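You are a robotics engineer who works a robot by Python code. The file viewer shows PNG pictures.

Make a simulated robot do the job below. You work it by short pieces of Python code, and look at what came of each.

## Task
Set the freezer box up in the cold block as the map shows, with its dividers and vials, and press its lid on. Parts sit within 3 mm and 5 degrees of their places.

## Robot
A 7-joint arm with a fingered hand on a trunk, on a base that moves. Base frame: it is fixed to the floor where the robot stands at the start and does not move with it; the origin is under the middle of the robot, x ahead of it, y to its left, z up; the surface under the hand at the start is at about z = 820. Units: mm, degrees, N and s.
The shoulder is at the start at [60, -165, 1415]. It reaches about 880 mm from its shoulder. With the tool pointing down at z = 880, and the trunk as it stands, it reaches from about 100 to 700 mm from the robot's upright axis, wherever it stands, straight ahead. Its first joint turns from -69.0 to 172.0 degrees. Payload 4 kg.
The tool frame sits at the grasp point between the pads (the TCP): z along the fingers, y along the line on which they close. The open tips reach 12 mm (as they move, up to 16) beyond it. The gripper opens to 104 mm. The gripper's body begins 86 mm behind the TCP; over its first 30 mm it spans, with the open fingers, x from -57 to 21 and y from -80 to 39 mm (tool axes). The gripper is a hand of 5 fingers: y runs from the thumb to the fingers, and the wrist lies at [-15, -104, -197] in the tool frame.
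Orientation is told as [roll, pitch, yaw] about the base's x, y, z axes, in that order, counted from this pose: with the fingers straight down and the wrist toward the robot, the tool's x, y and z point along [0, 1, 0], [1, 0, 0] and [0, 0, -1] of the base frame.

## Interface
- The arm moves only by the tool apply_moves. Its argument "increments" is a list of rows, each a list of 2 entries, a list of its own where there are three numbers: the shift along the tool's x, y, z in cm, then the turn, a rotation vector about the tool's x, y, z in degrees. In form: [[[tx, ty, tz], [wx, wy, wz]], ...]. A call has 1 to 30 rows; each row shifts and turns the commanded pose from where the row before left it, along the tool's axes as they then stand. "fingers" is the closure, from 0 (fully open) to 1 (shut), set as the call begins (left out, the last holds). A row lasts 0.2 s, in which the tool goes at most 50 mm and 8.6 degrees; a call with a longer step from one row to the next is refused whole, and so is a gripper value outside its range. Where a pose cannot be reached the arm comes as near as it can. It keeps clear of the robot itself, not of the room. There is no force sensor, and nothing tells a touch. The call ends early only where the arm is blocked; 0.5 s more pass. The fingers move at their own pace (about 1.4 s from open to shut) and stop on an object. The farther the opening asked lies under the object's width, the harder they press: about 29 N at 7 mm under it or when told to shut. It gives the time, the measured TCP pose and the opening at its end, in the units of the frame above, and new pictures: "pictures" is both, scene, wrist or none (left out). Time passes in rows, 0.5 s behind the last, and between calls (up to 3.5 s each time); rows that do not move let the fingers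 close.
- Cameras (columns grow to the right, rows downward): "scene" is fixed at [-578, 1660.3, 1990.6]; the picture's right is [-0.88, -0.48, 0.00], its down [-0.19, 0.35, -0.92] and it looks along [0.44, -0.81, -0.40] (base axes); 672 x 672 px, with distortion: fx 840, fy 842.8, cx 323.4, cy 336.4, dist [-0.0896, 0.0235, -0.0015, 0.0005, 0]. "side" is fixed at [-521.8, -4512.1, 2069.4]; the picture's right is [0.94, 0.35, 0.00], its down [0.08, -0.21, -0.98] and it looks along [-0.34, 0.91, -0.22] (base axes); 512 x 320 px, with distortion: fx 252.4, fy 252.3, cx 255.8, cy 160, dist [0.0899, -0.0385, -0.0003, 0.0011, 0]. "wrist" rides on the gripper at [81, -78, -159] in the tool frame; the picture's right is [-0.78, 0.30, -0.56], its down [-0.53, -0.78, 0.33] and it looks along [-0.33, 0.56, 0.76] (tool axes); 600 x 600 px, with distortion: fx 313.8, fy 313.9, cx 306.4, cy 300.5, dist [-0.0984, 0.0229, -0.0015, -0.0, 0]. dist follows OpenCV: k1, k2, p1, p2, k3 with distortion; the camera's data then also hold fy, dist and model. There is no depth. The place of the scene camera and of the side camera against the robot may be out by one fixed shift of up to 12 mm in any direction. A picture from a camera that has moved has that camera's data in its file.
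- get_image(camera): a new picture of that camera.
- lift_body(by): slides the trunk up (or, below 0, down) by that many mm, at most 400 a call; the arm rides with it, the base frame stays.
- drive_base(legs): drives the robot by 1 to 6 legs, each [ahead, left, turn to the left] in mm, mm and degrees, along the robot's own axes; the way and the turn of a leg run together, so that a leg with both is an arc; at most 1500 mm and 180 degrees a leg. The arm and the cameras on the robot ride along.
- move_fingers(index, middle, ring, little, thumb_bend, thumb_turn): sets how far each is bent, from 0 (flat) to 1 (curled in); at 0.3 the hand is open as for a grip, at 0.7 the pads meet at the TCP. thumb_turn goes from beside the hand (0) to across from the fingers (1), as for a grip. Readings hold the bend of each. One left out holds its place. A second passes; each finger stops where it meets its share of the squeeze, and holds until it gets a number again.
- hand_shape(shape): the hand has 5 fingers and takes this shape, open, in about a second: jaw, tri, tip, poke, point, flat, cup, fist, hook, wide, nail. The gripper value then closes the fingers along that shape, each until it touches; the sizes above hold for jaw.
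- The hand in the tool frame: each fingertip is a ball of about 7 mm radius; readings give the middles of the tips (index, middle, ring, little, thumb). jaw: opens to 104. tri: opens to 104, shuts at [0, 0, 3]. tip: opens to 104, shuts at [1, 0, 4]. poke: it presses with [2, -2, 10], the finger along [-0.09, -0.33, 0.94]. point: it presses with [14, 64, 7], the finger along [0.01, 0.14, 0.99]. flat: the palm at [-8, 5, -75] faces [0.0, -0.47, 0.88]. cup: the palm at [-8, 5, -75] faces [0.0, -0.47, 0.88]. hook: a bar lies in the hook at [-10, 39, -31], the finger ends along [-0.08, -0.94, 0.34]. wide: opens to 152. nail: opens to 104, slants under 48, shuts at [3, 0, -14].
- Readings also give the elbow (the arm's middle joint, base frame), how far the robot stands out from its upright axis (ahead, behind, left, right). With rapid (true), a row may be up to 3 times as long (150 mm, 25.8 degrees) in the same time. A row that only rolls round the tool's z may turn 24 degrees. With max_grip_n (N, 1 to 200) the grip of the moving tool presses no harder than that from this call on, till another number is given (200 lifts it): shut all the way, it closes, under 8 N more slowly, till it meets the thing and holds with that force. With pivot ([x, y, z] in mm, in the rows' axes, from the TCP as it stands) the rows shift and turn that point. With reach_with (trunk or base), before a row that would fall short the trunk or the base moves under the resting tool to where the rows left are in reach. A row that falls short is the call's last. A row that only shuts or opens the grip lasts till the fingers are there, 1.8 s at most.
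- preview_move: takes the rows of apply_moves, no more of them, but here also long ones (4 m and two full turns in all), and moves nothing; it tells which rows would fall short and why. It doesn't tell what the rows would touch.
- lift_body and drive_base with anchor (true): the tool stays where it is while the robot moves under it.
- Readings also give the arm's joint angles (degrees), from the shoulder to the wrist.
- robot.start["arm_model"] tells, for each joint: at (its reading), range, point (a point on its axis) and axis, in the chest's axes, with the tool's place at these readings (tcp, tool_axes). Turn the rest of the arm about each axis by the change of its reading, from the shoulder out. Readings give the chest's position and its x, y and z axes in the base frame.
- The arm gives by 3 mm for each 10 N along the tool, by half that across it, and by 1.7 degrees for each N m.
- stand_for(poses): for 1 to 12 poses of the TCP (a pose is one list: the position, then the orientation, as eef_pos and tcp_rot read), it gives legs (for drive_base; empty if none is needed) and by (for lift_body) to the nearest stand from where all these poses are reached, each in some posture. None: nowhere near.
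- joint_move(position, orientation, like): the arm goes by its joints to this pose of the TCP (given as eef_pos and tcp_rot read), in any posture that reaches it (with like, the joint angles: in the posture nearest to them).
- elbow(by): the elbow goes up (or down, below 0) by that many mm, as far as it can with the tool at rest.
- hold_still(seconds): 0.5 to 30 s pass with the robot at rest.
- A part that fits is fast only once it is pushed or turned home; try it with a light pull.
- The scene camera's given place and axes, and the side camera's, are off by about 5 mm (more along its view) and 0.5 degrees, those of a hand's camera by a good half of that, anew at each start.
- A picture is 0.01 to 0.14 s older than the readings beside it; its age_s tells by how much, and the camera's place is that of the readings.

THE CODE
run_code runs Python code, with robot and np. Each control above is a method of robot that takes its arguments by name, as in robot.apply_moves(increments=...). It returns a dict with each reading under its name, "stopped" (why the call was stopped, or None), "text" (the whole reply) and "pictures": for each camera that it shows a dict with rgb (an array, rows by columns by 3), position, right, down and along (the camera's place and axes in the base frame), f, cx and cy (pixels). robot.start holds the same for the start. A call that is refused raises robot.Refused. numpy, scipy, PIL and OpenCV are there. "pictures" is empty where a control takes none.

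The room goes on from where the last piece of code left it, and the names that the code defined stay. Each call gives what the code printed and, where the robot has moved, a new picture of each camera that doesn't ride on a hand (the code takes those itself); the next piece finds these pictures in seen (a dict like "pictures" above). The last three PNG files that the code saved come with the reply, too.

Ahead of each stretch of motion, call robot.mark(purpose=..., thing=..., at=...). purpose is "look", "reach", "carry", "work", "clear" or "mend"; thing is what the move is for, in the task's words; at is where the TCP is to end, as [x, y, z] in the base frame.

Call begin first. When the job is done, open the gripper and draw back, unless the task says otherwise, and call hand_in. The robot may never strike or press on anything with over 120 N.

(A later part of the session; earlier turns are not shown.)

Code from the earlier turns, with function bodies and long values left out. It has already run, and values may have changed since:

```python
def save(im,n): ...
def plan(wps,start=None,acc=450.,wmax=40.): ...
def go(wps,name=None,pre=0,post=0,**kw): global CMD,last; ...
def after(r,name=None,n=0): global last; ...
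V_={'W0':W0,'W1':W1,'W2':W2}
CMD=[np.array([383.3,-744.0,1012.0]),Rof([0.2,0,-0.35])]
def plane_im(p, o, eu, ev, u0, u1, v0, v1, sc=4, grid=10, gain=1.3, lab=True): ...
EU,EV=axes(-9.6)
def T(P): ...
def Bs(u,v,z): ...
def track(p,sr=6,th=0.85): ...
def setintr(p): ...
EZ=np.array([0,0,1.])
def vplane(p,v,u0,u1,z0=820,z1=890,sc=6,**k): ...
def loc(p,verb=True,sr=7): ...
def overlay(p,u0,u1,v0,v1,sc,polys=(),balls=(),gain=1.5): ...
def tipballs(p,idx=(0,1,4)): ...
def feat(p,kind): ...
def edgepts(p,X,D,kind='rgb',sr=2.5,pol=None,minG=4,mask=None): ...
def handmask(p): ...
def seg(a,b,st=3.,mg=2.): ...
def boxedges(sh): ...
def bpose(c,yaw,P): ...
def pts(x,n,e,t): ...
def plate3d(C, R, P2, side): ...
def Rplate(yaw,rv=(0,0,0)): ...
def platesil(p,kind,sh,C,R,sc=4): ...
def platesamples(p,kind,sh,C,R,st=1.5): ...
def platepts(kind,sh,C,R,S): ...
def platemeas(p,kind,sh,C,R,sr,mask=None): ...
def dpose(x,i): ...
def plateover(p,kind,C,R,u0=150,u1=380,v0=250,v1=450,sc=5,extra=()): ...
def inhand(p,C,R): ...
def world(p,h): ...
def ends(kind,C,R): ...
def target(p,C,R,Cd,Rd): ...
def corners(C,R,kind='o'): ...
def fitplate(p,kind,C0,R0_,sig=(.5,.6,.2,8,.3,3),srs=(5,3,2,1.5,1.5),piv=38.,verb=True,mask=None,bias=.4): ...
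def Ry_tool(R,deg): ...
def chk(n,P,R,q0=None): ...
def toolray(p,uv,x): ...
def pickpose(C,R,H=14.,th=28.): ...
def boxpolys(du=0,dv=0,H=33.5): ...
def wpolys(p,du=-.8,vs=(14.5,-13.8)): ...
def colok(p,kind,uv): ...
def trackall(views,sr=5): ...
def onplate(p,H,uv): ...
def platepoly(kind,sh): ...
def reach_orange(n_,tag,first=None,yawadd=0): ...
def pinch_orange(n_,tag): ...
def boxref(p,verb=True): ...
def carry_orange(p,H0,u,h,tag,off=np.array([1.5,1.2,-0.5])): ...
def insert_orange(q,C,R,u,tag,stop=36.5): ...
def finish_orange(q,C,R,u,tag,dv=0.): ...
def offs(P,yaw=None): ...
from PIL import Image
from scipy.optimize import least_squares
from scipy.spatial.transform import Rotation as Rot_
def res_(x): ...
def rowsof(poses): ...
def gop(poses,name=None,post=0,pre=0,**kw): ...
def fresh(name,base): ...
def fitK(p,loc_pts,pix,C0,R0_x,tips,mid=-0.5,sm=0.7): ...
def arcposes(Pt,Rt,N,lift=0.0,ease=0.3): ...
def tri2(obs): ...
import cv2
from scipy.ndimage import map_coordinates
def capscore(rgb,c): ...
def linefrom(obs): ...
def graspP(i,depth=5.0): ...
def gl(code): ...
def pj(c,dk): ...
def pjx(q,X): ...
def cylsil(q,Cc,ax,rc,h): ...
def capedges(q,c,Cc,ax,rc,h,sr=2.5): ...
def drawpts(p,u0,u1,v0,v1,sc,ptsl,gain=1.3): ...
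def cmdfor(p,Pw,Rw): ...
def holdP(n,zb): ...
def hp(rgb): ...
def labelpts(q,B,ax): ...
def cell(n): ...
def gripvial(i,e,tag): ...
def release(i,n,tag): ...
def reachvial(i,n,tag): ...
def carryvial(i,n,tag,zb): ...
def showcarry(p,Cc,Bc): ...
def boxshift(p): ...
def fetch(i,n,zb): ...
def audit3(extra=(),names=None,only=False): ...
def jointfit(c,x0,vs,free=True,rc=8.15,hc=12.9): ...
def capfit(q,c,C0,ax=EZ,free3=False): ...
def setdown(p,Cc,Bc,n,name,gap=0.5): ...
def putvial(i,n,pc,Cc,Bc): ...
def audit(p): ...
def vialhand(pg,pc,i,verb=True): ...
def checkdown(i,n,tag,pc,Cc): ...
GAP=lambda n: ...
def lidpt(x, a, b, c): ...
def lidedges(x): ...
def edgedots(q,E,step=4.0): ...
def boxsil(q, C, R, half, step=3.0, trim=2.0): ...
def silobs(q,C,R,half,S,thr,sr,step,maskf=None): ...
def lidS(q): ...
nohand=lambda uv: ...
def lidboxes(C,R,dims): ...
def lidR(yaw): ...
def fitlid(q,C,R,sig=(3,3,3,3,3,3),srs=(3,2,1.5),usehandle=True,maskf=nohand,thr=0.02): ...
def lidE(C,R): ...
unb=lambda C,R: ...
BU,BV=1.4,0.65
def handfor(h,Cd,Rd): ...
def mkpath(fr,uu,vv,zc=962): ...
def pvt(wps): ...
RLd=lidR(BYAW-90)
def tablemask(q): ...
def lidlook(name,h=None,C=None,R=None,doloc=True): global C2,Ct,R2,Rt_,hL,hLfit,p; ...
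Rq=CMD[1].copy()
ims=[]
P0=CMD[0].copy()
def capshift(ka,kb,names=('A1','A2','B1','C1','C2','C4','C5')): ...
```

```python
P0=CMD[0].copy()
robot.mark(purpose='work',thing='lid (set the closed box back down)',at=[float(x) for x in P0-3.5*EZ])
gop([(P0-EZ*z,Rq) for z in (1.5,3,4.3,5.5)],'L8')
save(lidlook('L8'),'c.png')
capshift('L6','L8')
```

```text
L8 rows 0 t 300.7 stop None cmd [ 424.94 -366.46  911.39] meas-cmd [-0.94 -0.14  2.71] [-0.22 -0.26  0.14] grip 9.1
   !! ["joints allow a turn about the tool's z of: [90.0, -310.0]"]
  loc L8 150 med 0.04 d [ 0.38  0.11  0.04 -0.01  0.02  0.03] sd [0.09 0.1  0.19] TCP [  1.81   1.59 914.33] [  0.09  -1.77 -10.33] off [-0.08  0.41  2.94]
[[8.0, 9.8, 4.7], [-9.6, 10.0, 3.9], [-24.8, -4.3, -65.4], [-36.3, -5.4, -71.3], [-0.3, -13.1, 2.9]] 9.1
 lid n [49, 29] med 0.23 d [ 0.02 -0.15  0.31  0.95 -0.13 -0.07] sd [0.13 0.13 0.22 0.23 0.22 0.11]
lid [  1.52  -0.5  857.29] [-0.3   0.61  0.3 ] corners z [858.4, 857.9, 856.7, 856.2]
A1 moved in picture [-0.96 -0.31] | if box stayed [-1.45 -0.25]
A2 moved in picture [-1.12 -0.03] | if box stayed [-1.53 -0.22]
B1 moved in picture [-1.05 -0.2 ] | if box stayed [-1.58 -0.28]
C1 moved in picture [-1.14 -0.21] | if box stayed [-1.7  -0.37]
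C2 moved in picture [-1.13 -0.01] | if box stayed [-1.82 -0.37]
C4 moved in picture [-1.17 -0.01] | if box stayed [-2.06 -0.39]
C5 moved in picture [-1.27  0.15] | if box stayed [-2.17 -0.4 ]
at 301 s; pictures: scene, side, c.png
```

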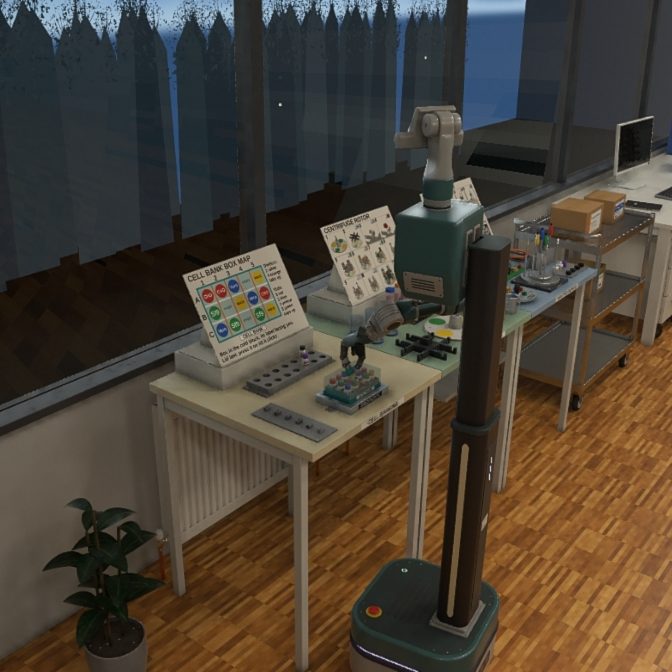

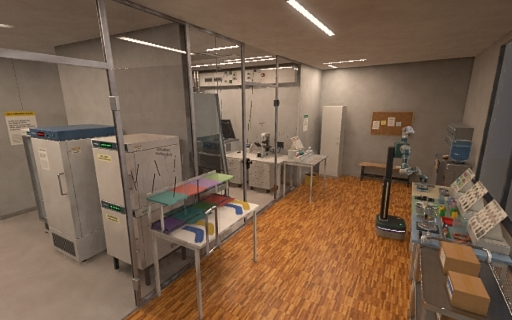

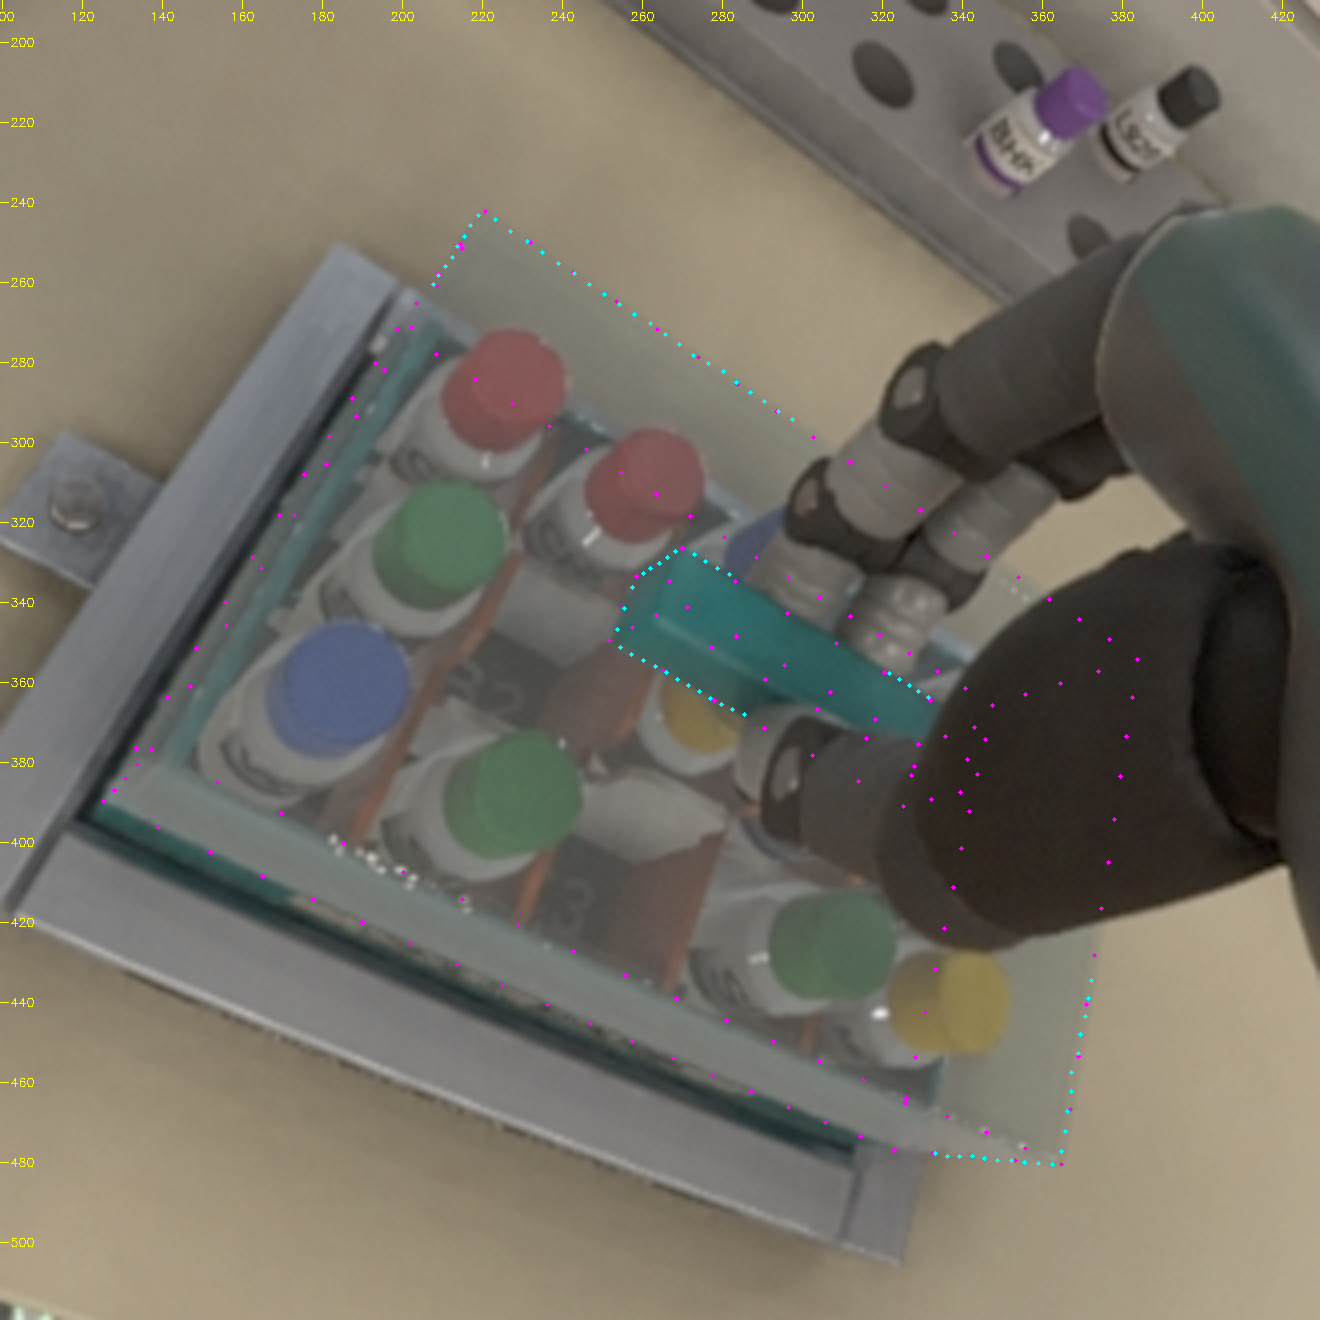

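```python
P0=CMD[0].copy(); Pe=Bs(90,40,1030)
w=[(P0+EZ*4,Rq,15,0.1),(P0+EZ*45,Rq,120,20),(Pe,Rq,160,0)]
path=plan(w); print(np.round([T(a[0]) for a in path],1))
t_=robot.preview_move(increments=rowsof(path))['text'].split('\n')[0]; print(t_)
assert t_.startswith('every row')
robot.mark(purpose='clear',thing='lid',at=[float(x) for x in Pe])
go(w,'Z0',fingers=0.0)
p=V_['Z0']; loc(p)
Image.fromarray(p['rgb']).resize((1200,1200),Image.LANCZOS).save('w.png')
save(plane_im(p,Bs(BU,BV,894.3),EU,EV,-110,110,-85,70,6,10,1.5),'c.png')
print(last['text'])
```

```text
[[   2.2    1.7  914. ]
 [   2.2    1.7  919.3]
 [   2.2    1.7  937.7]
 [   7.2    3.9  957.2]
 [  24.4   11.4  975. ]
 [  45.8   20.7  992.9]
 [  67.2   30.  1010.8]
 [  84.1   37.4 1025. ]
 [  90.    40.  1030. ]]
every row is in reach
Z0 rows 9 t 303.1 stop None cmd [ 448.03 -459.41 1030.  ] meas-cmd [-1.23  2.41  1.3 ] [-0.22 -0.26  0.14] grip 99.3
   !! ["joints allow a turn about the tool's z of: [40.0, -290.0]"]
  loc Z0 175 med 0.03 d [ 0.48 -0.3   0.36 -0.05 -0.03  0.04] sd [0.1  0.17 0.26] TCP [  88.95   39.48 1031.78] [  0.08  -1.87 -10.34] off [-0.34  1.12  1.78]
time_s: 303.1
eef_pos: [446.8, -457.0, 1031.3]
tcp_rot: [0.1, -1.9, -10.3]
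grip_width: 99.3
shape: tri
bend: [0.3, 0.3, 0.95, 0.96, 0.33, 0.97]
fingertips: [[9.7, 59.1, 2.7], [-8.8, 59.1, 3.5], [-24.9, -7.1, -56.2], [-35.8, -8.3, -62.2], [-0.5, -59.1, 1.6]]
joint angles: [-5.0, 61.6, -32.7, 143.3, 7.1, -79.7, 71.7]
elbow: [159.1, -714.0, 1223.8]
joints allow a turn about the tool's z of: [40.0, -290.0]
trunk travel left (down, up): [-890.0, 20.0]
robot x, y, heading: [95.6, -256.5, -0.3]
stands out: [423.0, 240.0, 240.0, 537.0]
chest position: [99.2, -262.8, 1396.5]
chest axes: [[1.0, -0.0059, -0.0008], [0.006, 1.0, 0.0031], [0.0008, -0.0031, 1.0]]
at 303 s; pictures: scene, side, w.png, c.png
```

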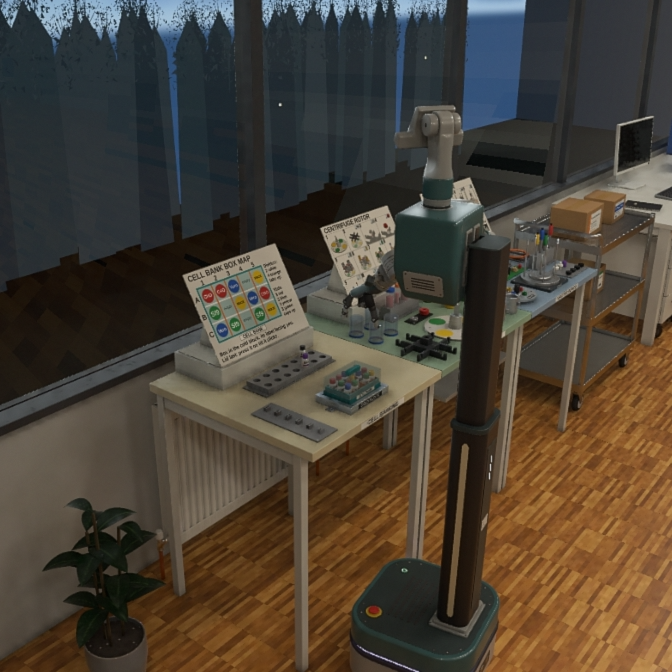

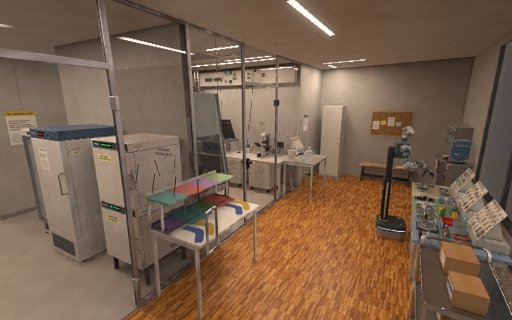

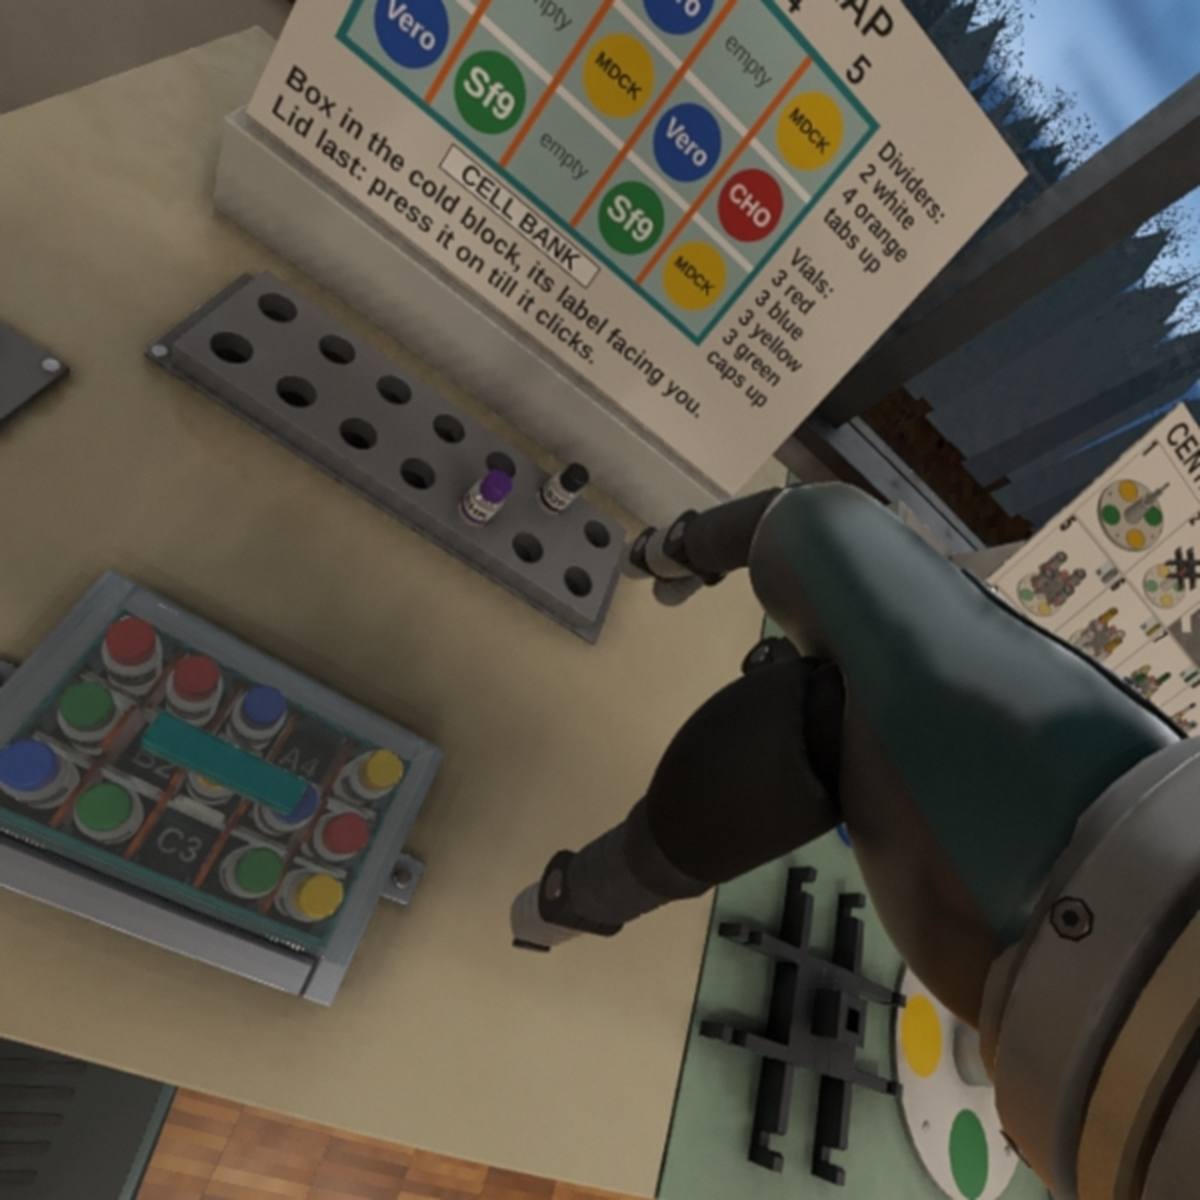

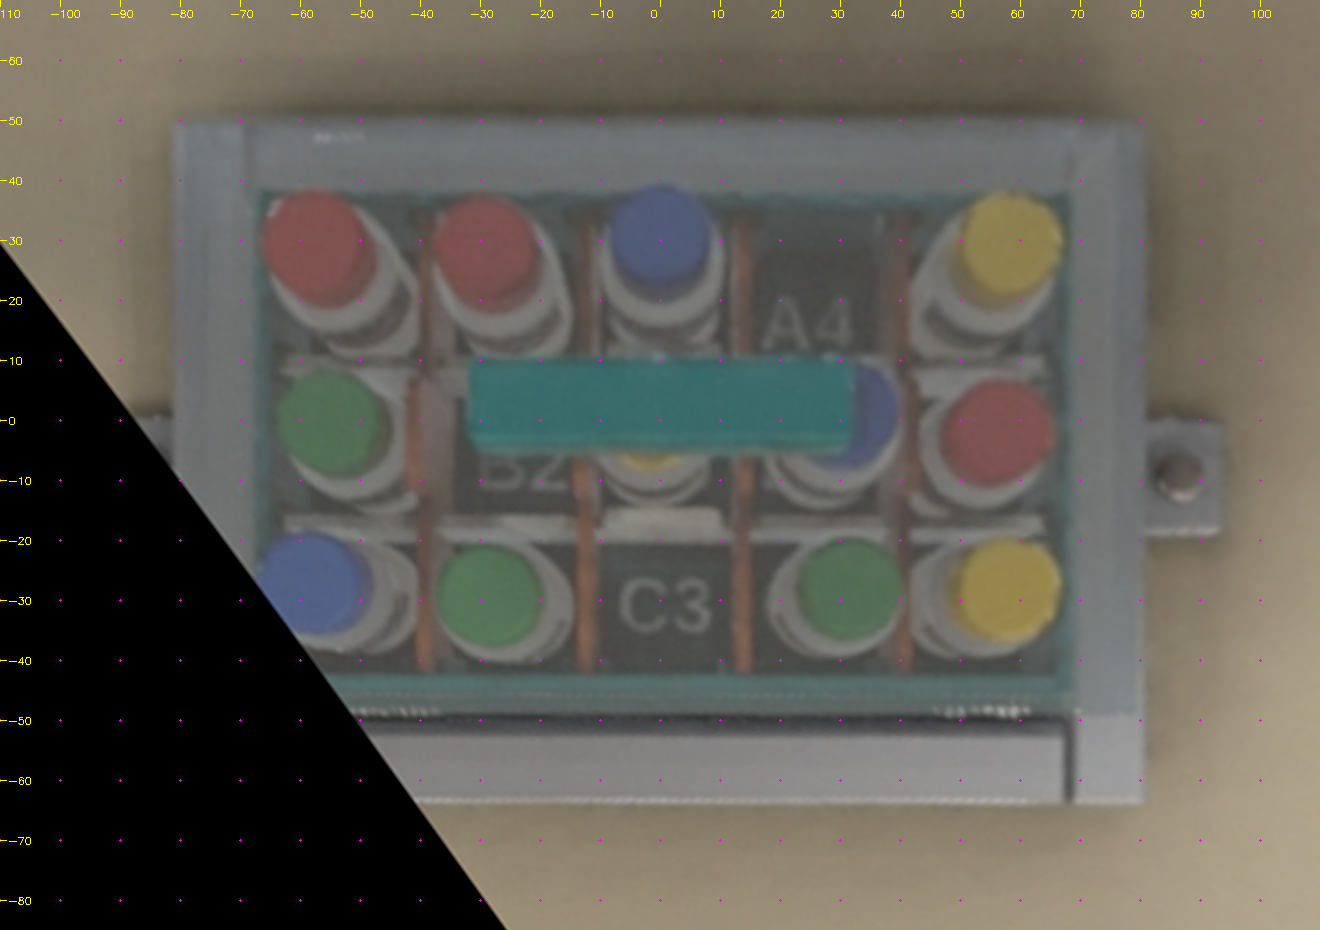

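```python
audit(p)
print(boxshift(p))
C,R,m=fitlid(p,Bs(BU,BV,856.5),RLd,sig=(1,1,1,1,1,1),srs=(2,1.5),maskf=lambda uv: 60<uv[0]<170 and 345<uv[1]<415)
print(np.round(T(C),1),np.round(Rot_.from_matrix(RLd.T@R).as_rotvec(degrees=True),1))
s=robot.get_image(camera='scene')['pictures']['scene']
Image.fromarray(s['rgb'][330:450,230:420]).resize((1330,840),Image.LANCZOS).save('s.png')
```

```text
audit {'C5': [0.3, 0.8], 'C4': [3.2, 0.9], 'C2': [-0.0, -0.3], 'B5': [-1.0, -1.6], 'B4': [2.6, 1.4], 'B1': [0.8, 1.2], 'A5': [0.4, 0.4], 'A3': [0.1, 1.9], 'A2': [-0.1, -0.3], 'A1': [0.2, 0.7]}
(array([], dtype=float64), array([], dtype=float64))
 lid n [2, 70] med 0.15 d [-0.1  -0.26  3.19 -1.5   4.21  0.98] sd [0.1  0.12 0.73 0.38 1.27 0.25]
[ -2.5  -1.  859.8] [-1.5  4.2  1. ]
at 303 s; pictures: s.png
```

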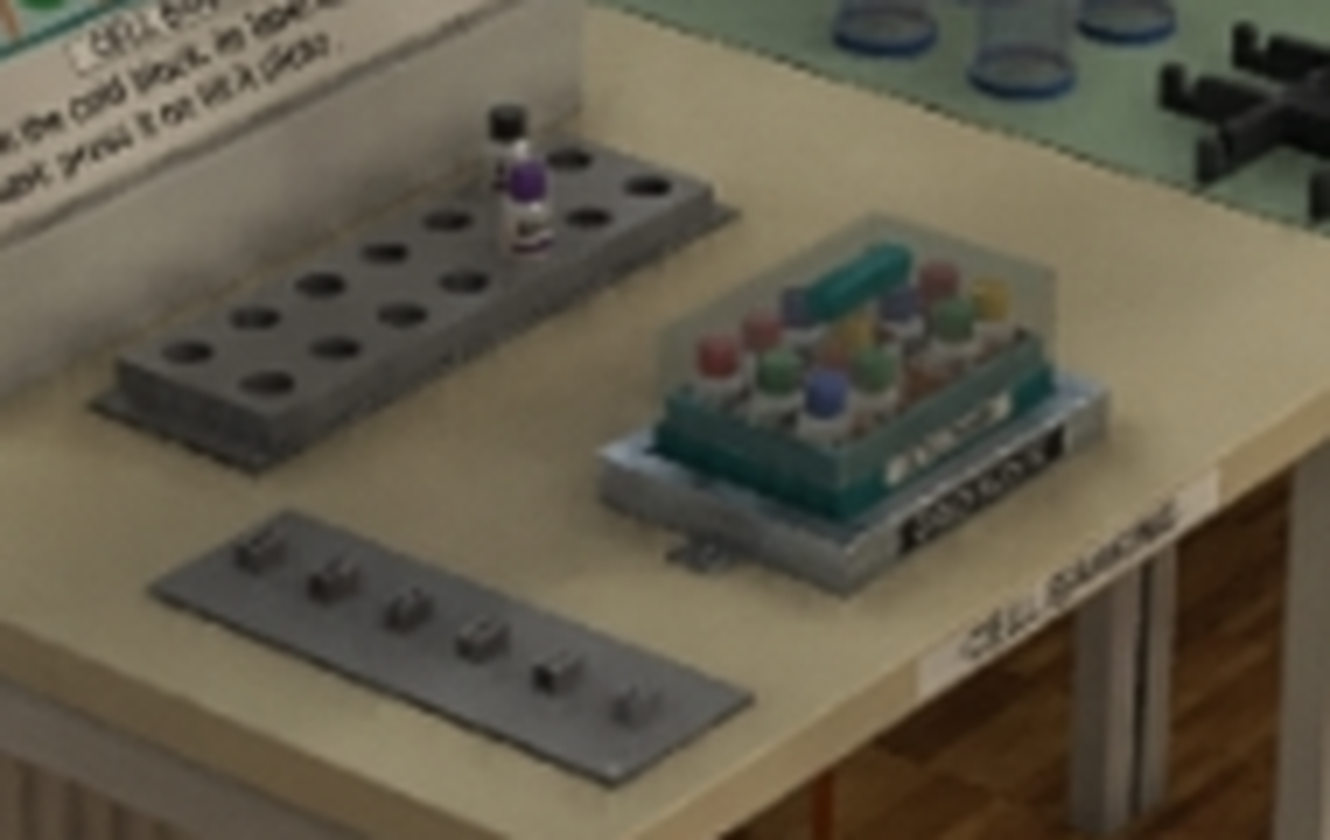

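Request:
hand_in()

```text
Handed in.
```

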